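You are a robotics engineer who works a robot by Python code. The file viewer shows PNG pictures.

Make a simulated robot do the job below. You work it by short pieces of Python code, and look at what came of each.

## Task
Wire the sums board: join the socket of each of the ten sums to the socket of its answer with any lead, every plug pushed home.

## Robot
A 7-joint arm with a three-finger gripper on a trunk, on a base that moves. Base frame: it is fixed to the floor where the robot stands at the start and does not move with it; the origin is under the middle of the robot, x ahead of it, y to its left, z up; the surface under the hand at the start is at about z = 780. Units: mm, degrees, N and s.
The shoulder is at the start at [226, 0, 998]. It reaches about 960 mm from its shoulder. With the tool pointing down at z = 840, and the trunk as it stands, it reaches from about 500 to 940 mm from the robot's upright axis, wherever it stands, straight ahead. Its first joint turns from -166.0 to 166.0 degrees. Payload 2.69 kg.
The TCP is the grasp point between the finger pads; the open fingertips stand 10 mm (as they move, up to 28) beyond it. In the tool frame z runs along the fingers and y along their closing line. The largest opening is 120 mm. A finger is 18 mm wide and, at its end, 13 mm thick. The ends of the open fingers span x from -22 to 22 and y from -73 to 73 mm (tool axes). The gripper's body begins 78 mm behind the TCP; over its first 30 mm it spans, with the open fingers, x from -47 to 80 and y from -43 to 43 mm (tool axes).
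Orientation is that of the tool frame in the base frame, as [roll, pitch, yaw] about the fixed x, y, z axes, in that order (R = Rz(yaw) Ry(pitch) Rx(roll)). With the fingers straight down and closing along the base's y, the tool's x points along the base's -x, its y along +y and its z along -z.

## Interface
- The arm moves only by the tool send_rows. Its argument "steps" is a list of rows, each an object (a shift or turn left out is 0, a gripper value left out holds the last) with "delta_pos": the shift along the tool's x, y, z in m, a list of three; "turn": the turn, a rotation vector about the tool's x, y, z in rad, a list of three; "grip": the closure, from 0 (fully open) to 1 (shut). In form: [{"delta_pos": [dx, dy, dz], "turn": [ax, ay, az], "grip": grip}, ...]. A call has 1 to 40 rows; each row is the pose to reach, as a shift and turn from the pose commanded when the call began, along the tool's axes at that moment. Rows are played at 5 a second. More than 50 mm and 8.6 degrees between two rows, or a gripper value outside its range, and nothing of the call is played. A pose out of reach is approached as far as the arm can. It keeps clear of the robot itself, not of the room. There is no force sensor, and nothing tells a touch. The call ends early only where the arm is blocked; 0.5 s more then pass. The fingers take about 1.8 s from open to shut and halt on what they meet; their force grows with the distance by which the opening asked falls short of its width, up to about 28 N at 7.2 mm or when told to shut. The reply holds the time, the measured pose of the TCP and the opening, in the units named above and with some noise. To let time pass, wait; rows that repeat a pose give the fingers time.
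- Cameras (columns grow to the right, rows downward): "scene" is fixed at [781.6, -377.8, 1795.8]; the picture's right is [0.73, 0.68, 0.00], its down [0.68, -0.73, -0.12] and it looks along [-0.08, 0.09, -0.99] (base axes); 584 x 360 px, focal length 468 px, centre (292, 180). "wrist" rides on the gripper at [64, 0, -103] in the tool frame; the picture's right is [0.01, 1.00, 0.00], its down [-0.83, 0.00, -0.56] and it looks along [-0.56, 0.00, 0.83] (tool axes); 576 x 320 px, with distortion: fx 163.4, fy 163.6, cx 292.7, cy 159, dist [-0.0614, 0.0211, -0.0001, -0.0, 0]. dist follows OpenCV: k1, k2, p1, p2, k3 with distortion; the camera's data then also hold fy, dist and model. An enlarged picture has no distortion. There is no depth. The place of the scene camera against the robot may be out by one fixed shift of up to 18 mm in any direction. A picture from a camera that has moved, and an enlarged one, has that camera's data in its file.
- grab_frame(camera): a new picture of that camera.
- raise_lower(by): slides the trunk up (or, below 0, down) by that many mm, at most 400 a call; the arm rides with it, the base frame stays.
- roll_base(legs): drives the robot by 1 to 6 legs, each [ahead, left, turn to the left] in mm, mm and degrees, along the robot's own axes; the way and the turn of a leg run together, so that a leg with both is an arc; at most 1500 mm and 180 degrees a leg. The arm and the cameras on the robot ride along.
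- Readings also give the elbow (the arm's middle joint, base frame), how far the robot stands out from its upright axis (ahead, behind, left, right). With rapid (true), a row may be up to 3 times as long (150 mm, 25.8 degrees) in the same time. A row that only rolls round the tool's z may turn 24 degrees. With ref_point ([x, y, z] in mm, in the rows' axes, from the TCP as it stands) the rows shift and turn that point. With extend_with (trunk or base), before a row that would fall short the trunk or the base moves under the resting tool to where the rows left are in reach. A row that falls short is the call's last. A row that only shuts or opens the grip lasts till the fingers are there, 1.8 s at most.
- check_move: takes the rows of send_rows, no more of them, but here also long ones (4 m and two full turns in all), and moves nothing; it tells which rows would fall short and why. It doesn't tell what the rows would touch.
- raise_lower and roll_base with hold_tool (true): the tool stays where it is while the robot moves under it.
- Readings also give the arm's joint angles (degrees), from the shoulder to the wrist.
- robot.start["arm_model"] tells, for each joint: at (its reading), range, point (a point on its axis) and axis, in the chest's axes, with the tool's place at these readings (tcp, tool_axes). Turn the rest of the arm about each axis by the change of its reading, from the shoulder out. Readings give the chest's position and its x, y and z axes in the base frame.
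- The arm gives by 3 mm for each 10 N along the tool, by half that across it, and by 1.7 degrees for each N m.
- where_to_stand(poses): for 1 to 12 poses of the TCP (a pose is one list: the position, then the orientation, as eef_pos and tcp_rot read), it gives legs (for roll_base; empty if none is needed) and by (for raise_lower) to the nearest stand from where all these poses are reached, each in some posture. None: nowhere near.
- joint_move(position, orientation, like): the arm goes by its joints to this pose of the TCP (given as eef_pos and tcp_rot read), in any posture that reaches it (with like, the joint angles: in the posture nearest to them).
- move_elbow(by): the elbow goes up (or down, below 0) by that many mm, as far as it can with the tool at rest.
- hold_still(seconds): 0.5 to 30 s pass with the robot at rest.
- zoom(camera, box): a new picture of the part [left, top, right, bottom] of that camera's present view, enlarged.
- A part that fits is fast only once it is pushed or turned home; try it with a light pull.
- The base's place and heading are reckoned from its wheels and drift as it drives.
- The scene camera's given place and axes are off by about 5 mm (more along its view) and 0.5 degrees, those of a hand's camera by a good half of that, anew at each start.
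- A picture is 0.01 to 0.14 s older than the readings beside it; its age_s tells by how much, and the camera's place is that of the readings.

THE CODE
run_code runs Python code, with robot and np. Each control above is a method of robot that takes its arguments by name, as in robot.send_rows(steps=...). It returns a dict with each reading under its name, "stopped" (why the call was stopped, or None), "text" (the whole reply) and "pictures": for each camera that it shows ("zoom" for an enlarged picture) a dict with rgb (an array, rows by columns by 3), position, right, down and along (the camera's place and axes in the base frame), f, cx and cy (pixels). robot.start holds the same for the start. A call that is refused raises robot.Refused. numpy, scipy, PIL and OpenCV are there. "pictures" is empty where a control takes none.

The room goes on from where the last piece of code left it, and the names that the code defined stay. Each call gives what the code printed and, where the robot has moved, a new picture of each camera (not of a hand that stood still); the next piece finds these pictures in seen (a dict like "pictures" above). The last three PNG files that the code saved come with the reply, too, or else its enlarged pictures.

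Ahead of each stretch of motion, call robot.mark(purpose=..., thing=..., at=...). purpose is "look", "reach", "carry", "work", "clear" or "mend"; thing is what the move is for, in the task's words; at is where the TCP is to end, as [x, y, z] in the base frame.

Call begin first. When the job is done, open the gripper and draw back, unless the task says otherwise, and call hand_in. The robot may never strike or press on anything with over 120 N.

Request:
begin()

```text
The code runs in /workdir/runs/start0.
time_s: 0.0
eef_pos: [502.6, -187.9, 1009.0]
tcp_rot: [-179.9, 0.0, -180.0]
width: 119.9
joint angles: [-31.7, 107.3, 57.3, 121.2, 57.0, 106.7, 80.4]
elbow: [530.4, 152.1, 1122.2]
trunk travel left (down, up): [-575.0, 38.0]
robot x, y, heading: [0.9, 0.5, 0.1]
stands out: [599.0, 306.0, 306.0, 306.0]
chest position: [125.3, 0.8, 997.7]
chest axes: [[1.0, 0.0, 0.0], [0.0, 1.0, 0.0], [0.0, 0.0, 1.0]]
at 0 s; pictures: scene, wrist
```

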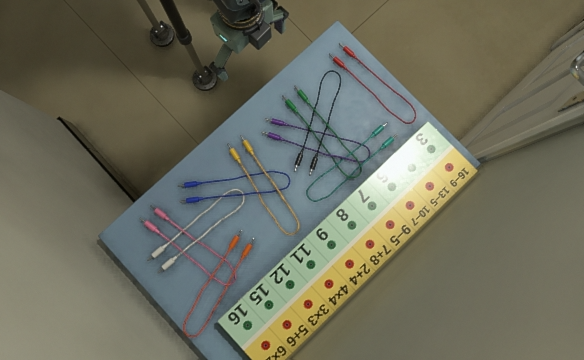

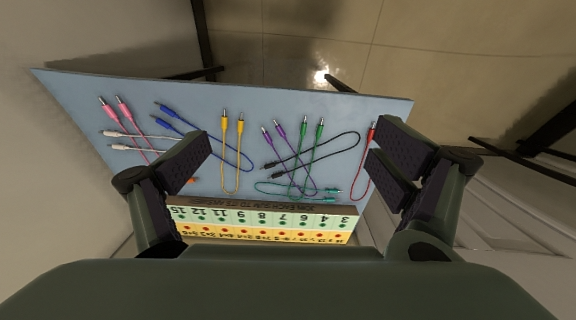

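```python
import json
from PIL import Image
print({k:(v if k!='pictures' else None) for k,v in robot.start.items()})
for k,v in robot.start['pictures'].items(): print(k,{a:b for a,b in v.items() if a!='rgb'})
z1=robot.zoom(camera='scene',box=[200,200,360,360])
z2=robot.zoom(camera='scene',box=[330,110,490,270])
z3=robot.zoom(camera='scene',box=[90,10,490,360])
for z in (z1,z2,z3): print({a:b for a,b in z['pictures']['zoom'].items() if a!='rgb'}, z['pictures']['zoom']['rgb'].shape)
```

```text
{'stopped': None, 'text': 'time_s: 0.0\neef_pos: [502.6, -187.9, 1009.0]\ntcp_rot: [-179.9, 0.0, -180.0]\nwidth: 119.9\njoint angles: [-31.7, 107.3, 57.3, 121.2, 57.0, 106.7, 80.4]\nelbow: [530.4, 152.1, 1122.2]\ntrunk travel left (down, up): [-575.0, 38.0]\nrobot x, y, heading: [0.9, 0.5, 0.1]\nstands out: [599.0, 306.0, 306.0, 306.0]\nchest position: [125.3, 0.8, 997.7]\nchest axes: [[1.0, 0.0, 0.0], [0.0, 1.0, 0.0], [0.0, 0.0, 1.0]]', 'time_s': 0.0, 'eef_pos': [502.6, -187.9, 1009.0], 'tcp_rot': [-179.9, 0.0, -180.0], 'width': 119.9, 'joint angles': [-31.7, 107.3, 57.3, 121.2, 57.0, 106.7, 80.4], 'elbow': [530.4, 152.1, 1122.2], 'trunk travel left (down, up)': [-575.0, 38.0], 'robot x, y, heading': [0.9, 0.5, 0.1], 'stands out': [599.0, 306.0, 306.0, 306.0], 'chest position': [125.3, 0.8, 997.7], 'chest axes': [[1.0, 0.0, 0.0], [0.0, 1.0, 0.0], [0.0, 0.0, 1.0]], 'pictures': None, 'arm_model': {'at': [-31.73, 107.32, 57.27, 121.19, 56.98, 106.7, 80.42], 'range': [[-164.0, 164.0], [-66.0, 124.0], [-147.0, 147.0], [2.0, 147.0], [-164.0, 164.0], [-115.0, 115.0], [-172.0, 172.0]], 'point': [[100.0, 0.0, 100.0], [100.0, 0.0, 0.0], [187.7, 54.2, 32.2], [403.1, 152.5, 125.4], [414.8, 44.3, 176.9], [375.9, -187.0, 247.3], [375.9, -187.0, 177.3]], 'axis': [[0.0, 0.0, -1.0], [0.526, -0.8505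, 0.0], [0.8119, 0.5021, 0.2977], [0.4974, -0.3281, -0.8031], [-0.159, -0.9445, 0.2874], [0.9861, -0.166, 0.0001], [0.0001, -0.0001, -1.0]], 'slides': [False, False, False, False, False, False, False], 'tcp': [375.9, -187.0, 11.9], 'tool_axes': [[-1.0, -0.0004, -0.0001], [-0.0004, 1.0, -0.0001], [0.0001, -0.0001, -1.0]]}}
scene {'position': array([ 781.6, -377.8, 1795.8]), 'right': array([0.7312, 0.6822, 0.    ]), 'down': array([ 0.6769, -0.7256, -0.1235]), 'along': array([-0.0842,  0.0903, -0.9923]), 'f': 468.2, 'cx': 292.0, 'cy': 180.0, 'age_s': 0.02}
wrist {'position': array([ 437.1, -189.6, 1113. ]), 'right': array([-0.0029,  1.    , -0.0015]), 'down': array([0.8308, 0.0032, 0.5567]), 'along': array([ 5.567e-01,  4.000e-04, -8.308e-01]), 'f': 163.4, 'cx': 292.7, 'cy': 159.0, 'fy': 163.6, 'dist': array([-0.0614,  0.0211, -0.0001, -0.    ,  0.    ]), 'model': 'radial', 'age_s': 0.028}
{'position': array([ 781.6, -377.8, 1795.8]), 'right': array([0.7312, 0.6822, 0.    ]), 'down': array([ 0.6769, -0.7256, -0.1235]), 'along': array([-0.0842,  0.0903, -0.9923]), 'f': 1053.4, 'cx': 319.0, 'cy': -45.0, 'age_s': 0.02} (360, 584, 3)
{'position': array([ 781.6, -377.8, 1795.8]), 'right': array([0.7312, 0.6822, 0.    ]), 'down': array([ 0.6769, -0.7256, -0.1235]), 'along': array([-0.0842,  0.0903, -0.9923]), 'f': 1053.4, 'cx': 26.5, 'cy': 157.5, 'age_s': 0.02} (360, 584, 3)
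{'position': array([ 781.6, -377.8, 1795.8]), 'right': array([0.7312, 0.6822, 0.    ]), 'down': array([ 0.6769, -0.7256, -0.1235]), 'along': array([-0.0842,  0.0903, -0.9923]), 'f': 481.5, 'cx': 294.1, 'cy': 174.9, 'age_s': 0.02} (360, 584, 3)
at 0 s; pictures: 002_zoom.png, 003_zoom.png, 004_zoom.png
```

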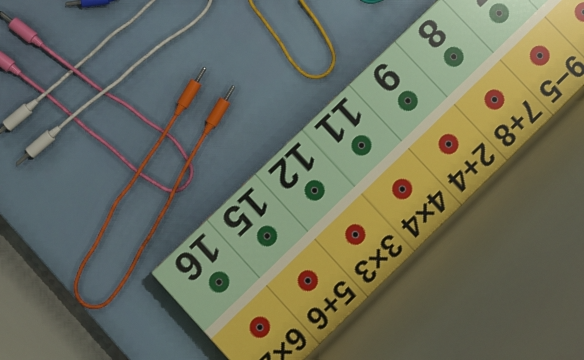

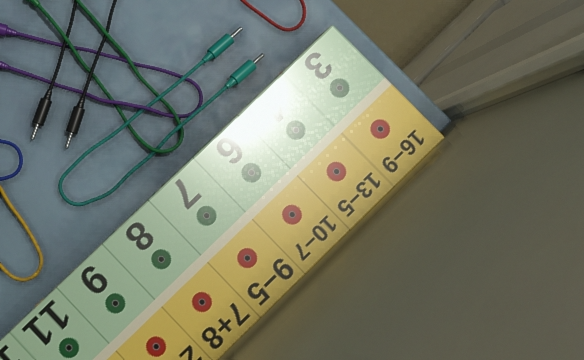

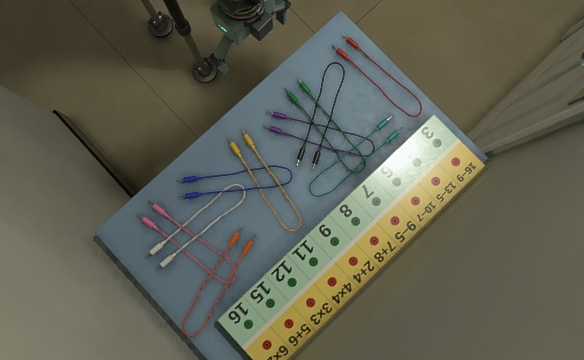

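```python
import cv2
from scipy.spatial.transform import Rotation as Rot
def proj(cam,P):
    P=np.asarray(P,float); d=P-cam['position']
    x=d@cam['right']; y=d@cam['down']; z=d@cam['along']
    x=x/z; y=y/z
    if cam.get('dist') is not None and 'dist' in cam:
        k1,k2,p1,p2,k3=cam['dist']; r2=x*x+y*y
        s=1+k1*r2+k2*r2*r2+k3*r2**3
        x,y=x*s+2*p1*x*y+p2*(r2+2*x*x), y*s+p1*(r2+2*y*y)+2*p2*x*y
    return np.stack([cam['cx']+cam['f']*x, cam['cy']+cam.get('fy',cam['f'])*y],-1), z
def ray(cam,u,v):
    x=(u-cam['cx'])/cam['f']; y=(v-cam['cy'])/cam.get('fy',cam['f'])
    if cam.get('dist') is not None:
        k1,k2,p1,p2,k3=cam['dist']; x0,y0=x,y
        for i in range(20):
            r2=x*x+y*y; s=1+k1*r2+k2*r2*r2
            x=x0/s;y=y0/s
    d=cam['right']*x+cam['down']*y+cam['along']
    return d/np.linalg.norm(d)
def hit(cam,u,v,z):
    d=ray(cam,u,v); t=(z-cam['position'][2])/d[2]
    return cam['position']+t*d
def tiles(camera,x0,y0,x1,y1,w=97,h=60,ov=4):
    out=[]
    for y in np.arange(y0,y1,h-ov):
        for x in np.arange(x0,x1,w-ov):
            yy=min(y,360-h); xx=min(x,584-w)
            out.append(robot.zoom(camera=camera,box=[int(xx),int(yy),int(xx+w),int(yy+h)])['pictures']['zoom'])
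    return out
def ortho(cams,xr,yr,z,s=1.0):
    # image: up = +x, left = +y
    xs=np.arange(xr[1],xr[0],-1/s); ys=np.arange(yr[1],yr[0],-1/s)
    X,Y=np.meshgrid(xs,ys,indexing='ij')
    P=np.stack([X,Y,np.full_like(X,z)],-1)
    acc=np.zeros(X.shape+(3,)); w=np.zeros(X.shape)
    for c in cams:
        uv,zz=proj(c,P); H,W=c['rgb'].shape[:2]
        u=(uv[...,0]-.5).astype(np.float32); v=(uv[...,1]-.5).astype(np.float32)
        m=np.clip(np.minimum(np.minimum(u,W-1-u),np.minimum(v,H-1-v)),0,10)*(zz>0)
        im=cv2.remap(c['rgb'],u,v,cv2.INTER_LINEAR)
        acc+=im*m[...,None]; w+=m
    return (acc/np.maximum(w,1e-6)[...,None]).astype(np.uint8)
def grid(im,xr,yr,s,step=50):
    im=im.copy()
    for x in range(int(np.ceil(xr[0]/step))*step,int(xr[1]),step):
        r=int(round((xr[1]-x)*s)); cv2.line(im,(0,r),(12,r),(255,255,255),1); cv2.putText(im,str(x),(14,r+4),0,.4,(255,255,255),1)
    for y in range(int(np.ceil(yr[0]/step))*step,int(yr[1]),step):
        c=int(round((yr[1]-y)*s)); cv2.line(im,(c,0),(c,12),(255,255,255),1); cv2.putText(im,str(y),(c-14,24),0,.4,(255,255,255),1)
    return im
T0=tiles('scene',95,15,485,360)
print(len(T0))
xr=(380,1000); yr=(-700,200)
for p in [(340,22),(98,238),(478,168),(430,122),(219,326)]:
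    print(hit(robot.start['pictures']['scene'],*p,780))
xr=(380,1020); yr=(-720,220)
im=ortho(T0,xr,yr,785,1.6)
Image.fromarray(grid(im,xr,yr,1.6)).save('map.png')
```

```text
35
[527.63955858  55.07683751 780.        ]
[ 475.80991177 -662.3552157   780.        ]
[975.62526582  12.35388773 780.        ]
[830.94960754  18.60279623 780.        ]
[ 794.2860013  -616.60279414  780.        ]
at 0 s; pictures: map.png
```

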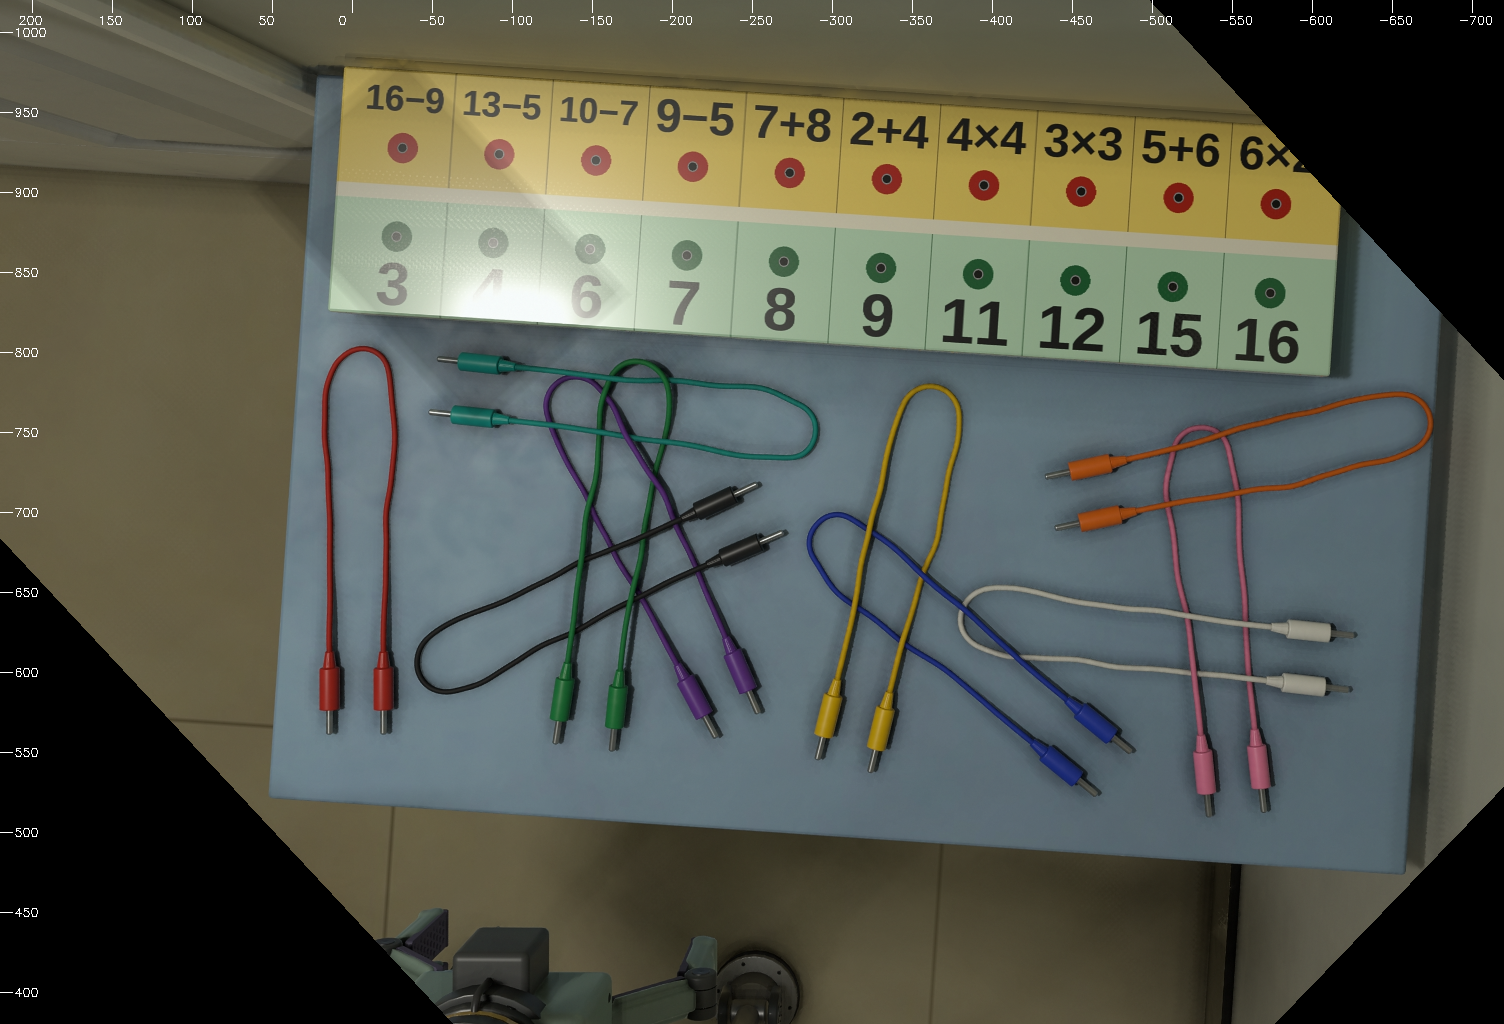

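```python
def zoom(cam,box): return robot.zoom(camera=cam,box=[int(b) for b in box])['pictures']['zoom']
a=zoom('wrist',[160,180,368,260])
b=zoom('wrist',[340,100,484,240])
c=zoom('wrist',[100,110,244,250])
d=zoom('scene',[195,0,305,85])
e=zoom('wrist',[200,100,296,153])
f=zoom('scene',[205,300,302,360])
def sheet(ims,name,cols=2):
    H=max(i.shape[0] for i in ims); W=max(i.shape[1] for i in ims)
    rows=(len(ims)+cols-1)//cols
    S=np.zeros((rows*H,cols*W,3),np.uint8)
    for k,i in enumerate(ims):
        S[(k//cols)*H:(k//cols)*H+i.shape[0],(k%cols)*W:(k%cols)*W+i.shape[1]]=i
    Image.fromarray(S).save(name)
def gam(im,g=0.7): return (255*(im/255.)**g).astype(np.uint8)
sheet([gam(x['rgb']) for x in (a,b,c,d,e,f)],'s.png')
print({k:v for k,v in a.items() if k!='rgb'})
```

```text
{'position': array([ 437.1, -189.6, 1113. ]), 'right': array([-0.0029,  1.    , -0.0015]), 'down': array([0.8308, 0.0032, 0.5567]), 'along': array([ 5.567e-01,  4.000e-04, -8.308e-01]), 'f': 435.2, 'cx': 369.1, 'cy': -8.3, 'age_s': 0.028}
at 0 s; pictures: s.png
```

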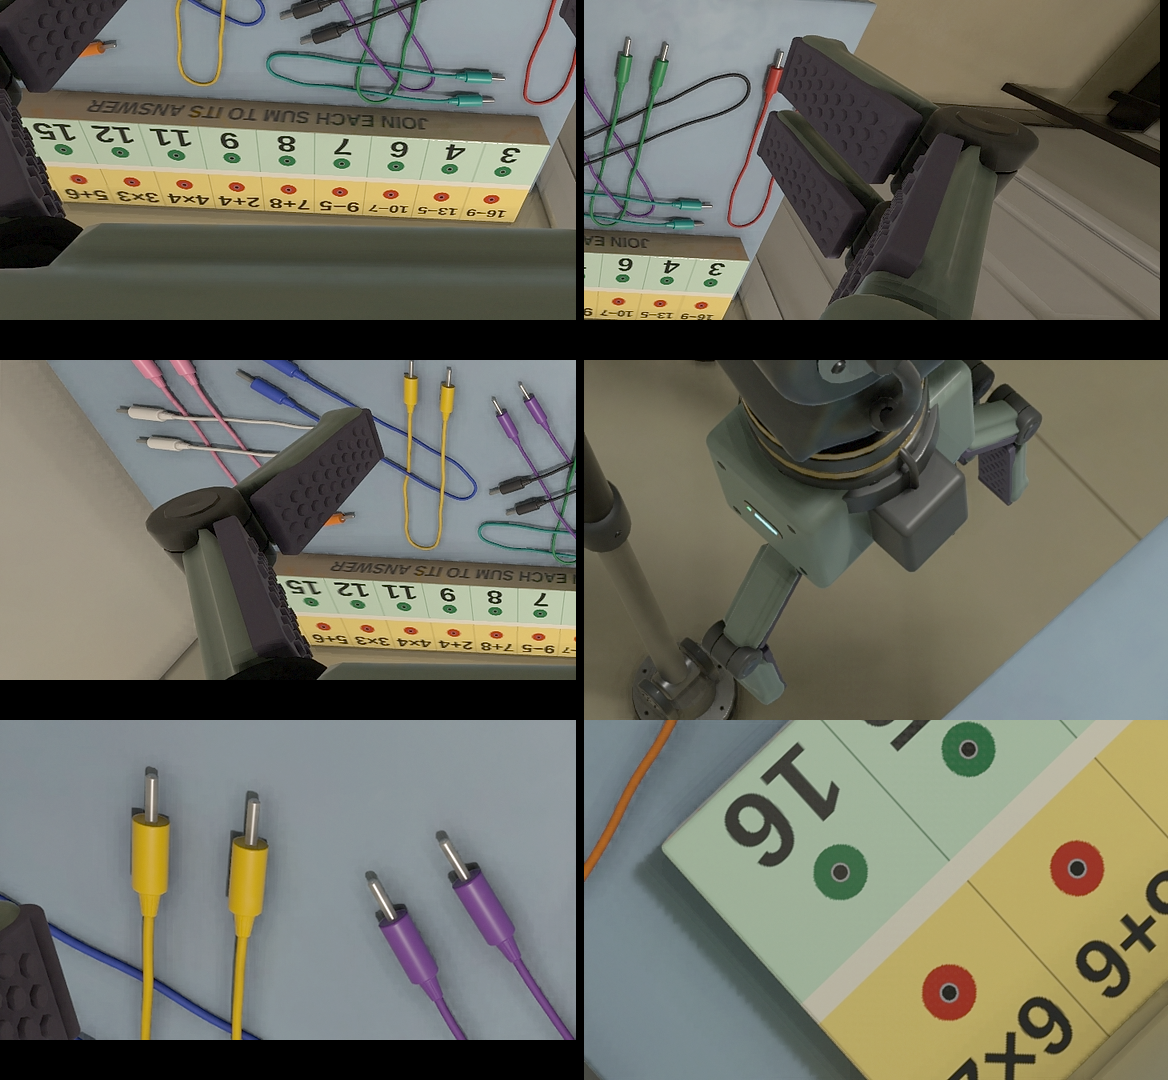

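```python
def Rm(rpy): return Rot.from_euler('xyz',rpy,degrees=True).as_matrix()
st=robot.start
P0=np.array(st['eef_pos']); R0=Rm(st['tcp_rot'])
def to_tool(cam,P,R):
    c=dict(cam); c['position']=R.T@(cam['position']-P)
    for k in ('right','down','along'): c[k]=R.T@cam[k]
    return c
wl=zoom('wrist',[140,120,236,190]); wr=zoom('wrist',[350,105,460,220])
def plane_view(cams,o,eu,ev,ur,vr,s):
    us=np.arange(ur[0],ur[1],1/s); vs=np.arange(vr[0],vr[1],1/s)
    V,U=np.meshgrid(vs,us,indexing='ij')
    P=np.array(o)+U[...,None]*np.array(eu)+V[...,None]*np.array(ev)
    acc=np.zeros(U.shape+(3,)); w=np.zeros(U.shape)
    for c in cams:
        uv,zz=proj(c,P); H,W=c['rgb'].shape[:2]
        u=(uv[...,0]-.5).astype(np.float32); v=(uv[...,1]-.5).astype(np.float32)
        m=np.clip(np.minimum(np.minimum(u,W-1-u),np.minimum(v,H-1-v)),0,10)*(zz>0)
        im=cv2.remap(c['rgb'],u,v,cv2.INTER_CUBIC)
        acc+=im*m[...,None]; w+=m
    return (acc/np.maximum(w,1e-6)[...,None]).astype(np.uint8)
def ticks(im,ur,vr,s,step=10,full=False):
    im=im.copy(); H,W=im.shape[:2]
    for u in range(int(np.ceil(ur[0]/step))*step,int(ur[1])+1,step):
        c=int(round((u-ur[0])*s)); cv2.line(im,(c,0),(c,H if full else 8),(255,255,255),1); cv2.putText(im,str(u),(c+2,20),0,.4,(255,255,0),1)
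    for v in range(int(np.ceil(vr[0]/step))*step,int(vr[1])+1,step):
        r=int(round((v-vr[0])*s)); cv2.line(im,(0,r),(W if full else 8,r),(255,255,255),1); cv2.putText(im,str(v),(10,r-2),0,.4,(255,255,0),1)
    return im
ims=[]
for c,y in ((wl,-60),(wr,60)):
    ct=to_tool(c,P0,R0)
    ims.append(ticks(gam(plane_view([ct],[0,y,0],[1,0,0],[0,0,1],(-35,35),(-40,25),8),.5),(-35,35),(-40,25),8))
print(ct['position'],ct['right'],ct['along'])
sheet(ims+[gam(wl['rgb'],.5),gam(wr['rgb'],.5)],'s.png')
```

```text
[  65.5          -1.88151156 -103.99687454] [ 2.90000000e-03  1.00000109e+00 -2.45330651e-04] [-0.5567      0.00185002  0.83079804]
at 0 s; pictures: s.png
```

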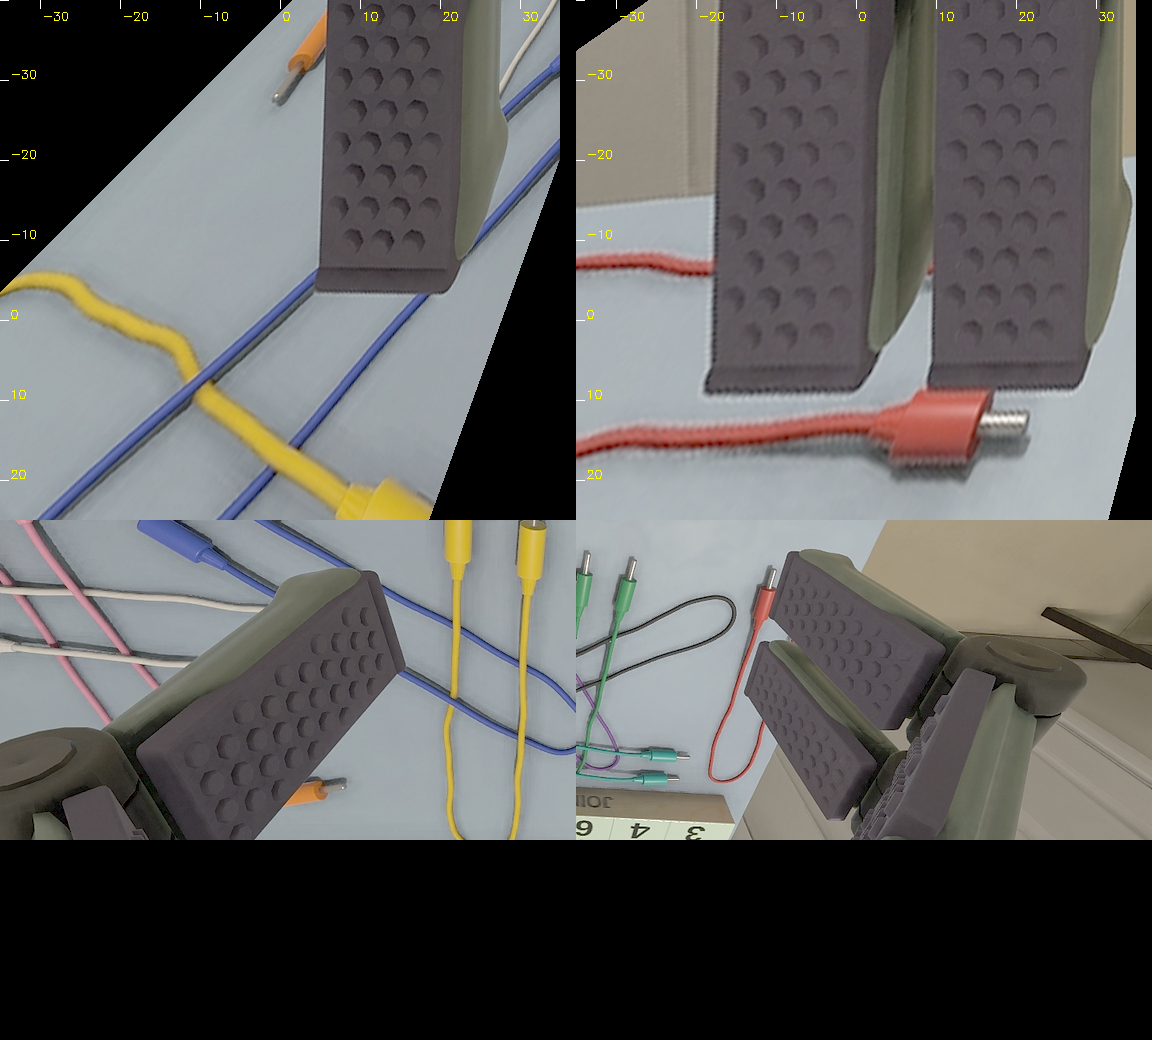

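```python
def wtiles(x0,y0,x1,y1,w=96,h=53,ov=14):
    out=[]
    for y in np.arange(y0,y1,h-ov):
        for x in np.arange(x0,x1,w-ov):
            yy=min(y,320-h); xx=min(x,576-w)
            out.append(zoom('wrist',[xx,yy,xx+w,yy+h]))
    return out
W0=wtiles(20,55,420,245)
print(len(W0))
im=ortho(W0,xr,yr,785,1.6)
Image.fromarray(grid(gam(im),xr,yr,1.6)).save('mapw.png')
```

```text
25
at 0 s; pictures: mapw.png
```

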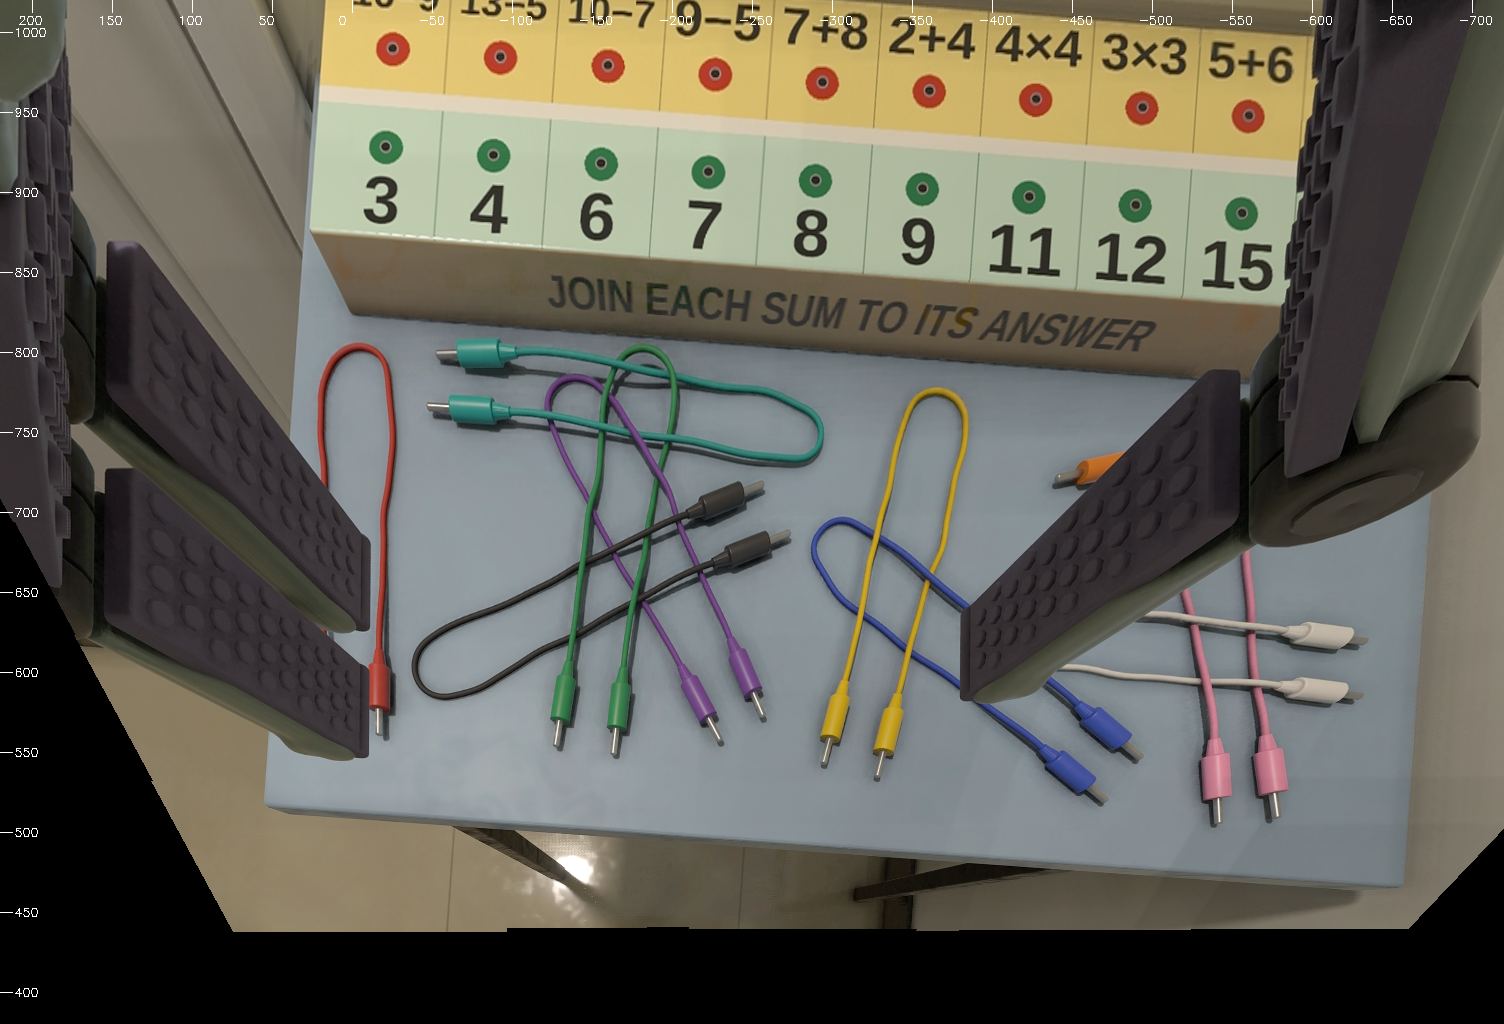

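```python
AM=st['arm_model']; q_at=np.array(AM['at']); JP=np.array(AM['point']); JA=np.array(AM['axis']); JA/=np.linalg.norm(JA,axis=1)[:,None]
JR=np.array(AM['range']); TCP0=np.array(AM['tcp']); TA0=np.array(AM['tool_axes']).T
def fk(q,chest):
    R=np.eye(3); t=np.zeros(3); pts=[]; axs=[]
    for i in range(7):
        pts.append(R@JP[i]+t+chest); axs.append(R@JA[i])
        Ri=Rot.from_rotvec(JA[i]*np.radians(q[i]-q_at[i])).as_matrix()
        t=t+R@(JP[i]-Ri@JP[i]); R=R@Ri
    return R@TCP0+t+chest, R@TA0, np.array(pts), np.array(axs)
print(fk(q_at,np.array(st['chest position']))[2])
def Rdown(p):  # tool down, pin direction p (angle deg) = -x_tool
    a=np.radians(p); x=-np.array([np.cos(a),np.sin(a),0]); z=np.array([0,0,-1.]); return np.stack([x,np.cross(z,x),z],1)
def Rlevel(yaw,pitch=0):
    a=np.radians(yaw); b=np.radians(pitch)
    h=np.array([np.cos(a),np.sin(a),0]); z=h*np.cos(b)-np.array([0,0,1])*np.sin(b); x=h*np.sin(b)+np.array([0,0,1])*np.cos(b)
    return np.stack([x,np.cross(z,x),z],1)
def rpy(R): return [float(a) for a in Rot.from_matrix(R).as_euler('xyz',degrees=True)]
poses=[[590,13,808]+rpy(Rdown(180)),[795,-85,808]+rpy(Rdown(86)),[705,-228,808]+rpy(Rdown(-65)),[728,-465,808]+rpy(Rdown(100)),[625,-595,808]+rpy(Rdown(-95)),[540,-565,808]+rpy(Rdown(184)),[575,-297,808]+rpy(Rdown(172)),
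 [902,-43,847]+rpy(Rlevel(-3.7,2)),[868,-570,847]+rpy(Rlevel(-3.7,2)),[830,-310,847]+rpy(Rlevel(-3.7,2))]
print(robot.where_to_stand(poses=poses)['text'])
from scipy.optimize import least_squares
def ik(P,R,chest,q0,w=0.002):
    def f(q):
        p,r,_,_=fk(q,chest)
        return np.r_[p-P,200*Rot.from_matrix(r@R.T).as_rotvec(),w*(q-q0)]
    s=least_squares(f,np.clip(q0,JR[:,0]+1,JR[:,1]-1),bounds=(JR[:,0],JR[:,1]))
    return s.x,np.linalg.norm(s.fun[:6])
np.set_printoptions(precision=2,suppress=True,linewidth=160)
ch=np.array([125.3,-270,997.7])
for ps in poses:
    P=np.array(ps[:3]);R=Rm(ps[3:])
    print(P)
    sols=[]
    rng=np.random.default_rng(0)
    for k in range(8):
        q0=np.array([0,60,30,90,0,60,0.])+rng.normal(size=7)*[20,20,30,10,90,60,90]
        q,e=ik(P,R,ch,q0)
        if e<1: print('   ',q.round(0),'elbow',fk(q,ch)[2][3].round(0))
```

```text
[[ 2.2530e+02  8.0000e-01  1.0977e+03]
 [ 2.2530e+02  8.0000e-01  9.9770e+02]
 [ 3.1300e+02  5.5000e+01  1.0299e+03]
 [ 5.2840e+02  1.5330e+02  1.1231e+03]
 [ 5.4010e+02  4.5100e+01  1.1746e+03]
 [ 5.0120e+02 -1.8620e+02  1.2450e+03]
 [ 5.0120e+02 -1.8620e+02  1.1750e+03]]
legs: [[75.0, -150.0, 0.0]]
by: 0.0
[590  13 808]
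    [  13.   72.  -70.  111. -101.  115.   92.] elbow [ 570. -317.  897.]
    [  13.   72.  -70.  111.   79. -115.  -88.] elbow [ 570. -317.  897.]
    [-89.  72.  70. 111. 101. 115. -17.] elbow [265.  75. 897.]
    [-93. 110.  97. 111.  74.  77. -15.] elbow [ 240.   72. 1115.]
    [ 14.  74. -71. 111. -99. 113.  93.] elbow [ 572. -321.  907.]
[795 -85 808]
    [  15.   72.  -59.   79. -116.  115.  147.] elbow [ 569. -332.  905.]
    [  15.   72.  -59.   79.   64. -115.  -33.] elbow [ 569. -332.  905.]
    [-54.  77.  67.  79. 108. 110.  75.] elbow [461.  -3. 932.]
    [ -51.   72.   59.   79.  -64. -115. -103.] elbow [468. -18. 905.]
    [-57.  90.  84.  79.  91.  96.  72.] elbow [ 449.   14. 1004.]
    [-51.  72.  59.  79. 116. 115.  77.] elbow [468. -18. 905.]
    [-51.  72.  59.  79. 116. 115.  77.] elbow [468. -18. 905.]
    [  18.   79.  -68.   79.   74. -108.  -30.] elbow [ 573. -351.  939.]
[ 705 -228  808]
    [ -54.  124.  111.  107.   60.   63. -154.] elbow [ 431.  -42. 1189.]
    [ -54.   72.   69.  107.  -78. -115.   18.] elbow [456. -10. 898.]
    [ -54.  124.  111.  107.   60.   63. -154.] elbow [ 431.  -42. 1189.]
    [ 46.  79. -75. 107. -96. 108. -57.] elbow [ 495. -503.  938.]
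    [  44.   72.  -69.  107.   78. -115.  122.] elbow [ 498. -486.  898.]
[ 728 -465  808]
    [  63.   72.  -65.   94. -108.  115.  103.] elbow [ 411. -565.  901.]
    [  63.   72.  -65.   94.   72. -115.  -77.] elbow [ 411. -565.  901.]
    [-21.  72.  65.  94. 108. 115.  14.] elbow [ 561. -177.  901.]
    [ -21.   72.   65.   94.  -72. -115. -166.] elbow [ 561. -177.  901.]
    [-26.  89.  82.  94.  91.  98.  11.] elbow [ 565. -146.  994.]
    [-21.  72.  65.  94. 108. 115.  14.] elbow [ 561. -177.  901.]
    [  66.   79.  -73.   94.   80. -108.  -75.] elbow [ 401. -581.  940.]
[ 625 -595  808]
    [  -6.   72.   67.  100.  -75. -115.    8.] elbow [ 573. -267.  900.]
    [  -6.   72.   67.  100.  105.  115. -172.] elbow [ 573. -267.  900.]
    [  -5.  124.  115.  100.   57.   64. -164.] elbow [ 534. -276. 1187.]
    [ 86.  78. -73. 100. -99. 108. -75.] elbow [ 281. -622.  935.]
    [  84.   72.  -67.  100.   75. -115.  104.] elbow [ 293. -611.  900.]
[ 540 -565  808]
    [ 97.  72. -71. 118. -98. 115.  11.] elbow [ 214. -617.  896.]
    [  97.   72.  -71.  118.   82. -115. -169.] elbow [ 214. -617.  896.]
    [ -11.   72.   71.  118.   98.  115. -105.] elbow [ 571. -236.  896.]
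    [ -15.  117.  100.  118.   69.   70. -101.] elbow [ 547. -221. 1156.]
    [ 97.  72. -71. 118. -98. 115.  11.] elbow [ 214. -617.  896.]
    [ -11.   72.   71.  118.  -82. -115.   75.] elbow [ 571. -236.  896.]
[ 575 -297  808]
    [ 66.  71. -73. 133. -93. 115.  71.] elbow [ 395. -572.  893.]
    [  66.   71.  -73.  133.   87. -115. -109.] elbow [ 395. -572.  893.]
    [-57.  71.  73. 133.  93. 115. -64.] elbow [439.   2. 893.]
    [-63. 111.  91. 133.  75.  75. -59.] elbow [ 409.   14. 1126.]
    [ 66.  71. -73. 133. -93. 115.  71.] elbow [ 395. -572.  893.]
    [ -57.   71.   73.  133.  -87. -115.  116.] elbow [439.   2. 893.]
    [ -57.   71.   73.  133.  -87. -115.  116.] elbow [439.   2. 893.]
[902 -43 847]
    [-80.  58.  83.  98. -19. -16. 141.] elbow [312.  27. 810.]
    [ 23.  64. -89.  98. -22. -78. -95.] elbow [ 538. -365.  842.]
    [-35.  25.   8.  98. 132.  45.  35.] elbow [ 379. -168.  687.]
    [ -23.   25.   -7.   98.  -47.  -48. -140.] elbow [ 393. -193.  687.]
    [-24.  25.  -6.  98. 133.  48.  40.] elbow [ 392. -191.  687.]
    [-21.  25. -10.  98. 134.  49.  41.] elbow [ 397. -199.  687.]
    [-16.  26. -16.  98. 134.  51.  43.] elbow [ 402. -209.  688.]
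[ 868 -570  847]
    [  6.  29.  38. 100.  42. -56. 131.] elbow [ 419. -311.  695.]
    [  86.   79. -102.  100.  -33.  -21.  -67.] elbow [ 284. -619.  924.]
    [ 87.  70. -94. 100. 164.  17.  86.] elbow [ 275. -606.  872.]
    [  16.   26.   24.  100. -136.   52.  -44.] elbow [ 400. -335.  688.]
    [  87.   77. -100.  100.  151.   20.  106.] elbow [ 281. -616.  909.]
    [ 19.  25.  21. 100.  44. -51. 137.] elbow [ 396. -341.  686.]
    [ 21.  25.  18. 100.  44. -51. 138.] elbow [ 392. -345.  686.]
[ 830 -310  847]
    [-35.   9.  41. 125.   3. -43. 172.] elbow [ 305. -243.  646.]
    [  67.   83. -110.  125.  -21.  -65.  -78.] elbow [ 395. -584.  940.]
    [ 75.  37. -88. 125. 164.  48.  49.] elbow [ 314. -469.  709.]
    [ -66.   56.   98.  125. -159.   55.  -73.] elbow [377. -12. 794.]
    [ 75.  40. -90. 125. 163.  49.  53.] elbow [ 318. -485.  722.]
    [-35.   9.  41. 125.   3. -43. 172.] elbow [ 305. -243.  646.]
    [-35.   9.  41. 125.   3. -43. 172.] elbow [ 305. -243.  646.]
at 0 s; pictures: scene, wrist
```

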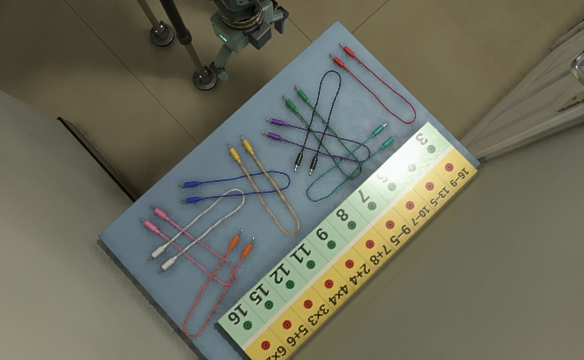

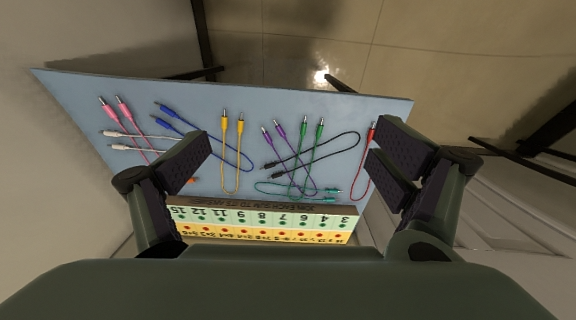

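```python
def ik_sw(P,R,chest,q0,ez):
    def f(q):
        p,r,pts,_=fk(q,chest)
        return np.r_[p-P,200*Rot.from_matrix(r@R.T).as_rotvec(),0.05*(pts[3][2]-ez)]
    s=least_squares(f,q0,max_nfev=30)
    return s.x,np.linalg.norm(s.fun[:6])
from scipy.spatial.transform import Slerp
def track(q,Pa,Ra,Pb,Rb,ch,ez,n=10):
    sl=Slerp([0,1],Rot.from_matrix([Ra,Rb])); out=[]
    for t in np.linspace(0,1,n+1)[1:]:
        q,e=ik_sw(Pa+(Pb-Pa)*t,sl(t).as_matrix(),ch,q,ez); out.append(q)
    return q,np.array(out)
for by in (-170,-250):
  for ez in (1050,1130):
    ch=np.array([125.3,by,997.7]); print('base y',by,'elbow z',ez)
    Pc=P0+[0,by,0]
    q,_=track(q_at,Pc,R0,Pc+[50,50,-50],Rdown(-90),ch,ez)
    q,_=track(q,Pc+[50,50,-50],Rdown(-90),np.array(poses[0][:3]),Rdown(180),ch,ez)
    qs=q; Ps=np.array(poses[0][:3]);Rs=Rdown(180)
    for ps in poses:
        q,tr=track(qs,Ps,Rs,np.array(ps[:3],float),Rm(ps[3:]),ch,ez)
        print(ps[:3],q.round(0),'elbow',fk(q,ch)[2][3].round(0),'min q6',np.abs(tr[:,5]).min().round())
print(robot.check_move(steps=[{'delta_pos':[0,0,0.05],'turn':[0,0,-1.5]},{'delta_pos':[-.09,.2,0.1],'turn':[0,0,-3.1]}]))
```

```text
base y -170 elbow z 1050
[590, 13, 808] [-88.  98.  87. 122.  82.  88. 326.] elbow [ 272.  185. 1050.] min q6 88.0
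[795, -85, 808] [-51.  99.  93.  85.  81.  88. 420.] elbow [ 476.   85. 1050.] min q6 88.0
[705, -228, 808] [-47.  98.  89. 107.  82.  88. 185.] elbow [ 494.   66. 1050.] min q6 88.0
[728, -465, 808] [-11.  99.  93.  83.  81.  88. 368.] elbow [ 581. -134. 1050.] min q6 88.0
[625, -595, 808] [  5.  99.  93.  83.  81.  88. 187.] elbow [ 577. -237. 1050.] min q6 88.0
[540, -565, 808] [  0.  98.  90. 102.  82.  88. 254.] elbow [ 581. -206. 1050.] min q6 88.0
[575, -297, 808] [-45.  98.  86. 129.  81.  88. 284.] elbow [ 502.   57. 1050.] min q6 88.0
[902, -43, 847] [-64. 101. 121. 107. 213.  45. 223.] elbow [ 410.  136. 1050.] min q6 35.0
[868, -570, 847] [  9. 102. 127.  85. 165.  82. 235.] elbow [ 573. -256. 1050.] min q6 74.0
[830, -310, 847] [-34. 101. 121. 121. 189.  82. 238.] elbow [ 538.    5. 1050.] min q6 64.0
base y -170 elbow z 1130
[590, 13, 808] [-88. 112.  95. 122.  73.  74. 329.] elbow [ 273.  163. 1130.] min q6 74.0
[795, -85, 808] [-48. 113. 110.  85.  64.  74. 425.] elbow [ 474.   57. 1130.] min q6 74.0
[705, -228, 808] [-46. 113. 100. 107.  71.  74. 189.] elbow [ 484.   45. 1130.] min q6 74.0
[728, -465, 808] [ -8. 114. 111.  83.  63.  74. 373.] elbow [ 562. -156. 1130.] min q6 74.0
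[625, -595, 808] [  8. 114. 111.  83.  63.  74. 192.] elbow [ 552. -251. 1130.] min q6 74.0
[540, -565, 808] [  2. 113. 102. 102.  70.  74. 257.] elbow [ 559. -214. 1130.] min q6 74.0
[575, -297, 808] [-45. 112.  93. 129.  74.  75. 287.] elbow [ 486.   43. 1130.] min q6 75.0
[902, -43, 847] [-51. 116. 140. 107. 212.  56. 202.] elbow [ 456.   75. 1130.] min q6 30.0
[868, -570, 847] [ 32. 117. 164.  85. 142.  70. 211.] elbow [ 505. -358. 1130.] min q6 61.0
[830, -310, 847] [-22. 115. 135. 121. 181.  84. 220.] elbow [ 545.  -65. 1130.] min q6 53.0
base y -250 elbow z 1050
[590, 13, 808] [-93.  98.  88. 114.  82.  88. 339.] elbow [ 241.  108. 1050.] min q6 88.0
[795, -85, 808] [-56.  99.  93.  81.  81.  88. 430.] elbow [ 451.   28. 1050.] min q6 88.0
[705, -228, 808] [-57.  98.  89. 108.  82.  88. 194.] elbow [ 450.   29. 1050.] min q6 88.0
[728, -465, 808] [-23.  99.  92.  93.  82.  88. 371.] elbow [ 566. -141. 1050.] min q6 88.0
[625, -595, 808] [ -8.  98.  91.  97.  82.  88. 186.] elbow [ 583. -236. 1050.] min q6 88.0
[540, -565, 808] [-13.  98.  88. 115.  82.  88. 254.] elbow [ 580. -206. 1050.] min q6 88.0
[575, -297, 808] [-59.  98.  85. 132.  81.  88. 295.] elbow [ 438.   38. 1050.] min q6 88.0
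[902, -43, 847] [-69. 101. 122. 100. 225.  38. 211.] elbow [ 380.   73. 1050.] min q6 22.0
[868, -570, 847] [ -4. 101. 123.  97. 173.  83. 236.] elbow [ 583. -254. 1050.] min q6 67.0
[830, -310, 847] [-47. 101. 121. 124. 196.  74. 237.] elbow [ 490.   -9. 1050.] min q6 53.0
base y -250 elbow z 1130
[590, 13, 808] [-92. 112.  98. 114.  72.  74. 343.] elbow [ 246.   86. 1130.] min q6 74.0
[795, -85, 808] [-53. 114. 113.  81.  62.  73. 435.] elbow [ 454.   -3. 1130.] min q6 73.0
[705, -228, 808] [-56. 113. 100. 108.  71.  74. 198.] elbow [ 443.    6. 1130.] min q6 74.0
[728, -465, 808] [-21. 113. 106.  93.  67.  74. 375.] elbow [ 550. -162. 1130.] min q6 74.0
[625, -595, 808] [ -6. 113. 104.  97.  68.  74. 190.] elbow [ 562. -249. 1130.] min q6 74.0
[540, -565, 808] [-12. 112.  98. 115.  72.  74. 257.] elbow [ 560. -214. 1130.] min q6 74.0
[575, -297, 808] [-60. 112.  91. 132.  74.  75. 298.] elbow [ 425.   21. 1130.] min q6 74.0
[902, -43, 847] [-55. 116. 144. 100. 223.  52. 191.] elbow [ 436.   13. 1130.] min q6 18.0
[868, -570, 847] [ 11. 116. 146.  97. 158.  78. 216.] elbow [ 551. -334. 1130.] min q6 55.0
[830, -310, 847] [-36. 115. 134. 124. 191.  78. 219.] elbow [ 513.  -75. 1130.] min q6 43.0
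{'stopped': None, 'text': 'every row is in reach', 'every row is in reach': '', 'pictures': {}}
at 0 s; pictures: scene, wrist
```

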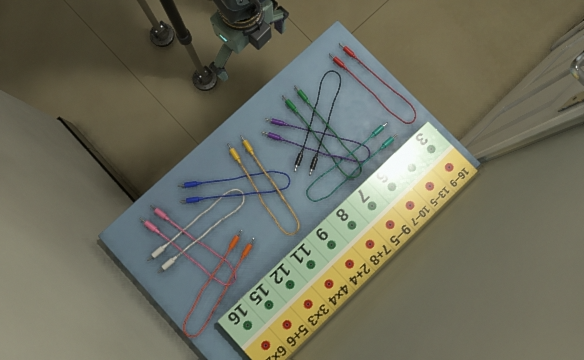

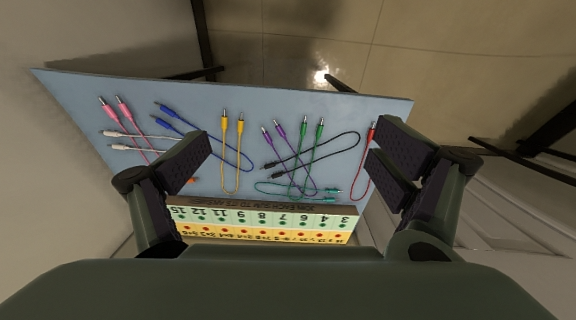

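```python
for ps in poses:
    print(ps[:3],robot.where_to_stand(poses=[ps])['text'].replace('\n',' '))
xr2=(540,820); yr2=(-310,-20)
im=ortho(T0,xr2,yr2,785,3.5); Image.fromarray(gam(im,.6)).save('a.png')
xr2=(500,800); yr2=(-690,-270)
im=ortho(T0,xr2,yr2,785,3); Image.fromarray(gam(im,.6)).save('b.png')
im=ortho(W0,(540,820),(-310,-20),785,3.5); Image.fromarray(gam(im,.6)).save('c.png')
```

```text
[590, 13, 808] legs: [] by: 0.0
[795, -85, 808] legs: [] by: 0.0
[705, -228, 808] legs: [] by: 0.0
[728, -465, 808] legs: [[75.0, -75.0, 0.0]] by: 0.0
[625, -595, 808] legs: [[75.0, -150.0, 0.0]] by: 0.0
[540, -565, 808] legs: [[75.0, -75.0, 0.0]] by: 0.0
[575, -297, 808] legs: [] by: 0.0
[902, -43, 847] legs: [] by: 0.0
[868, -570, 847] legs: [[75.0, -150.0, 0.0]] by: 0.0
[830, -310, 847] legs: [] by: 0.0
at 0 s; pictures: scene, wrist, a.png, b.png, c.png
```

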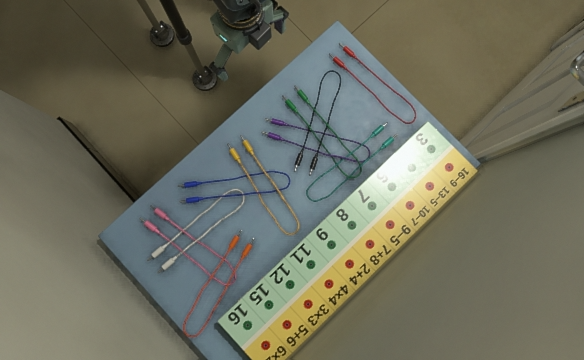

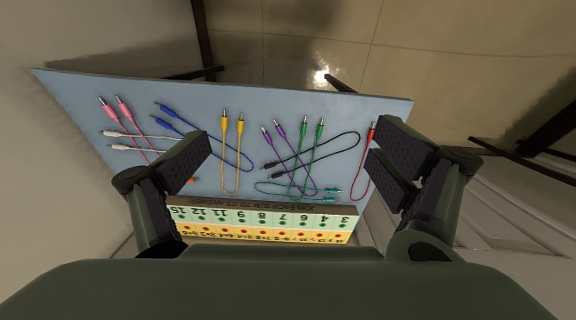

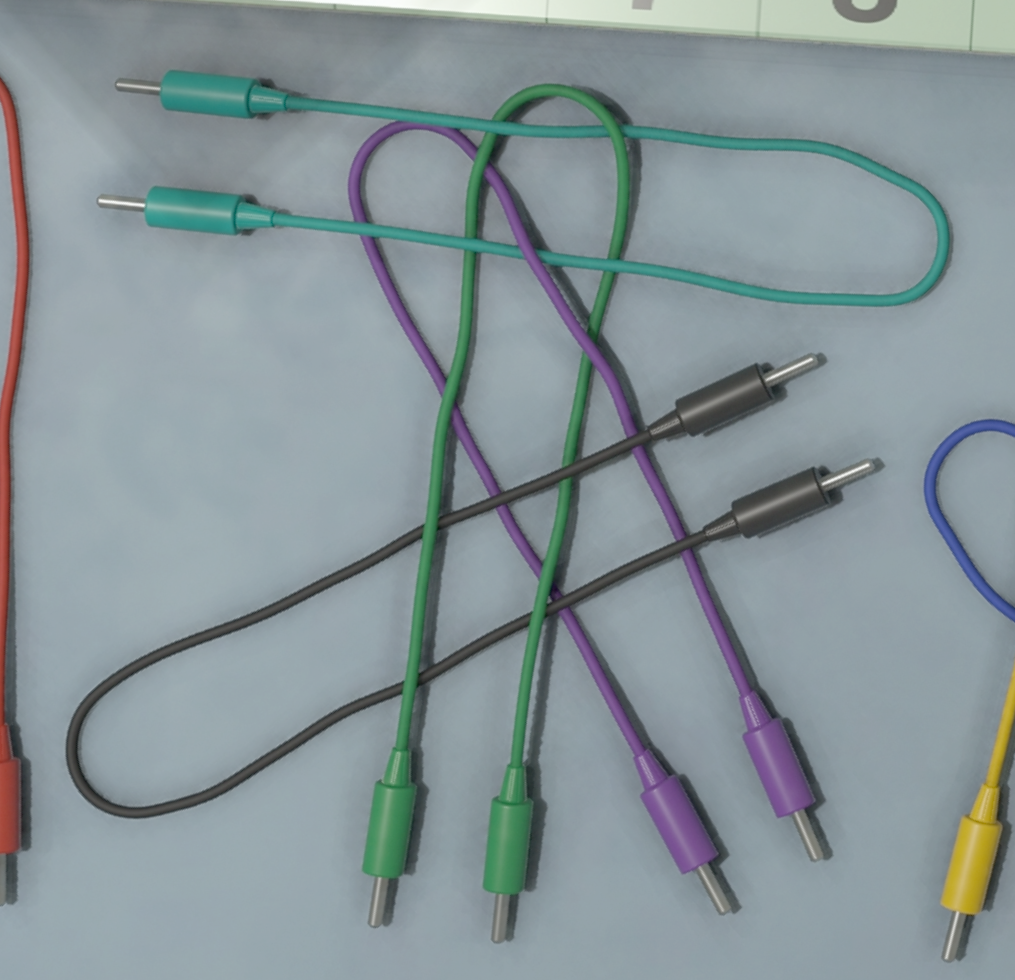

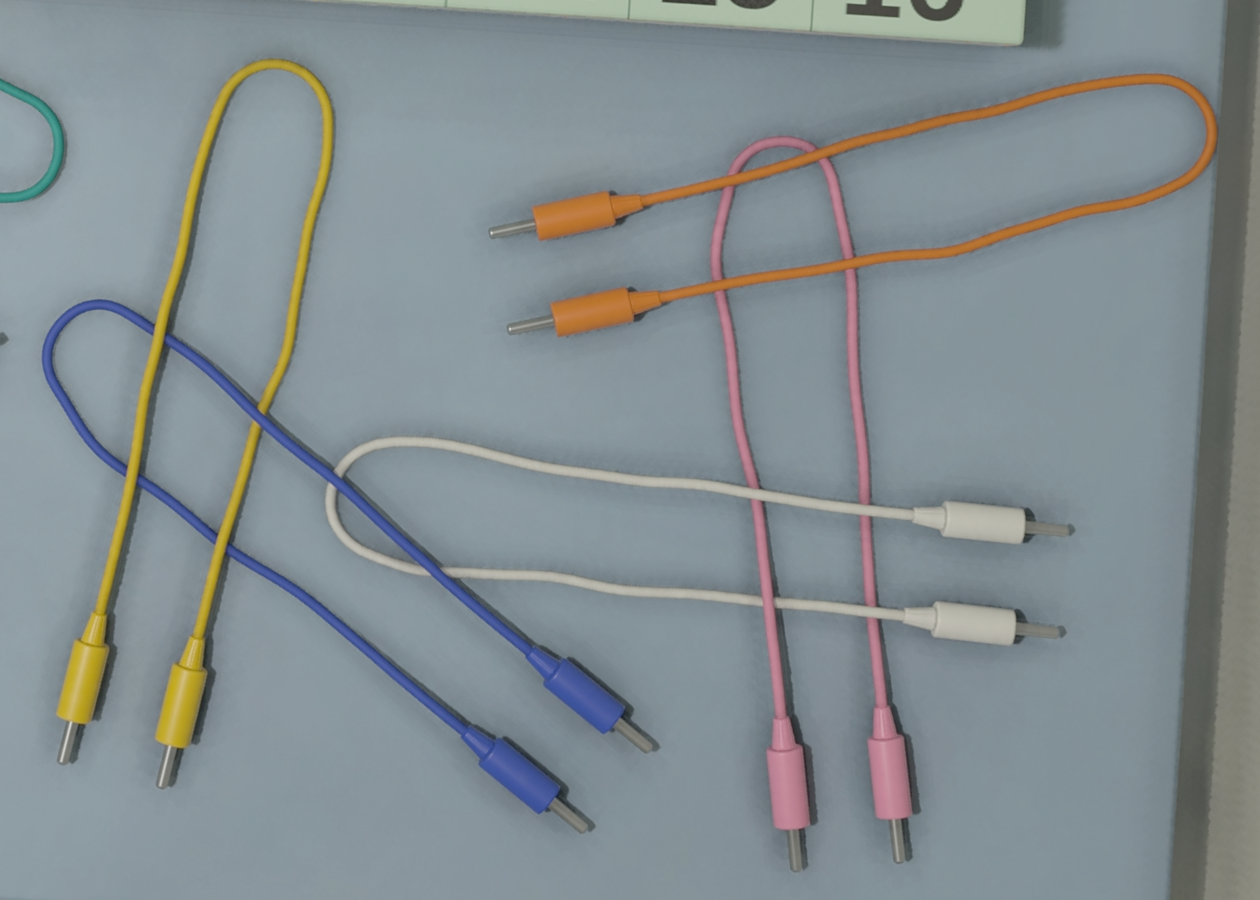

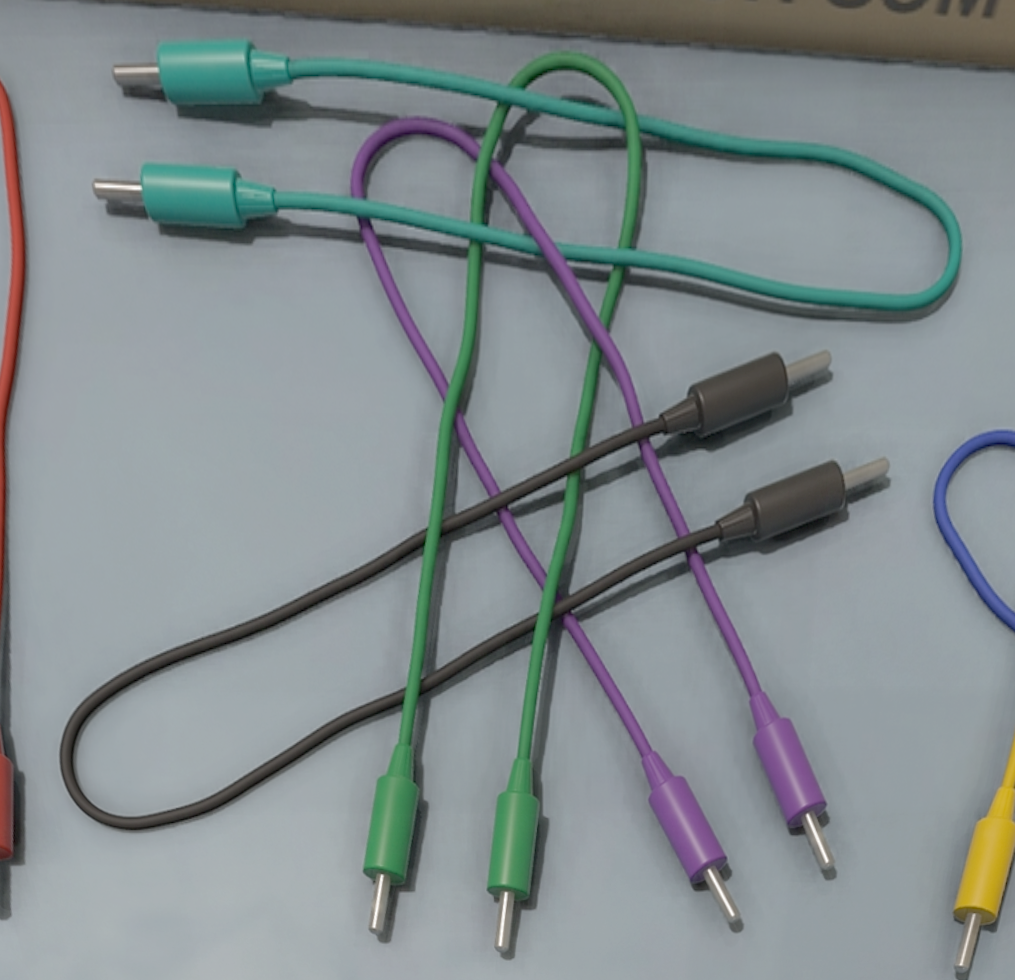

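```python
LOG=[]
def keep(r):
    global last
    last=r; LOG.append({k:v for k,v in r.items() if k!='pictures'}); return r
def show(r): print('t',r['time_s'],'pos',r['eef_pos'],'rot',r['tcp_rot'],'w',r['width'],'q',r['joint angles'],'elbow',r['elbow'],'chest',r['chest position'],'stopped',r['stopped'])
print(np.array([c['position'] for c in W0]).std(0),np.array([c['along'] for c in W0]).std(0))
robot.mark(purpose='reach',thing='red lead, first plug',at=[590,13,808])
r=keep(robot.roll_base(legs=[[40,-190,0]],hold_tool=True)); print(r['text'])
```

```text
[0. 0. 0.] [0. 0. 0.]
time_s: 4.4
eef_pos: [500.6, -188.3, 1010.0]
tcp_rot: [-179.9, 0.0, -179.9]
width: 119.9
joint angles: [-65.3, 97.1, 42.4, 134.9, 47.9, 115.6, 97.3]
elbow: [435.0, 120.2, 1067.0]
trunk travel left (down, up): [-575.0, 38.0]
robot x, y, heading: [36.2, -191.1, 0.0]
stands out: [508.0, 306.0, 382.0, 306.0]
chest position: [165.5, -191.1, 998.6]
chest axes: [[1.0, 0.0009, 0.0003], [-0.0009, 1.0, 0.0002], [-0.0003, -0.0002, 1.0]]
at 4 s; pictures: scene, wrist
```

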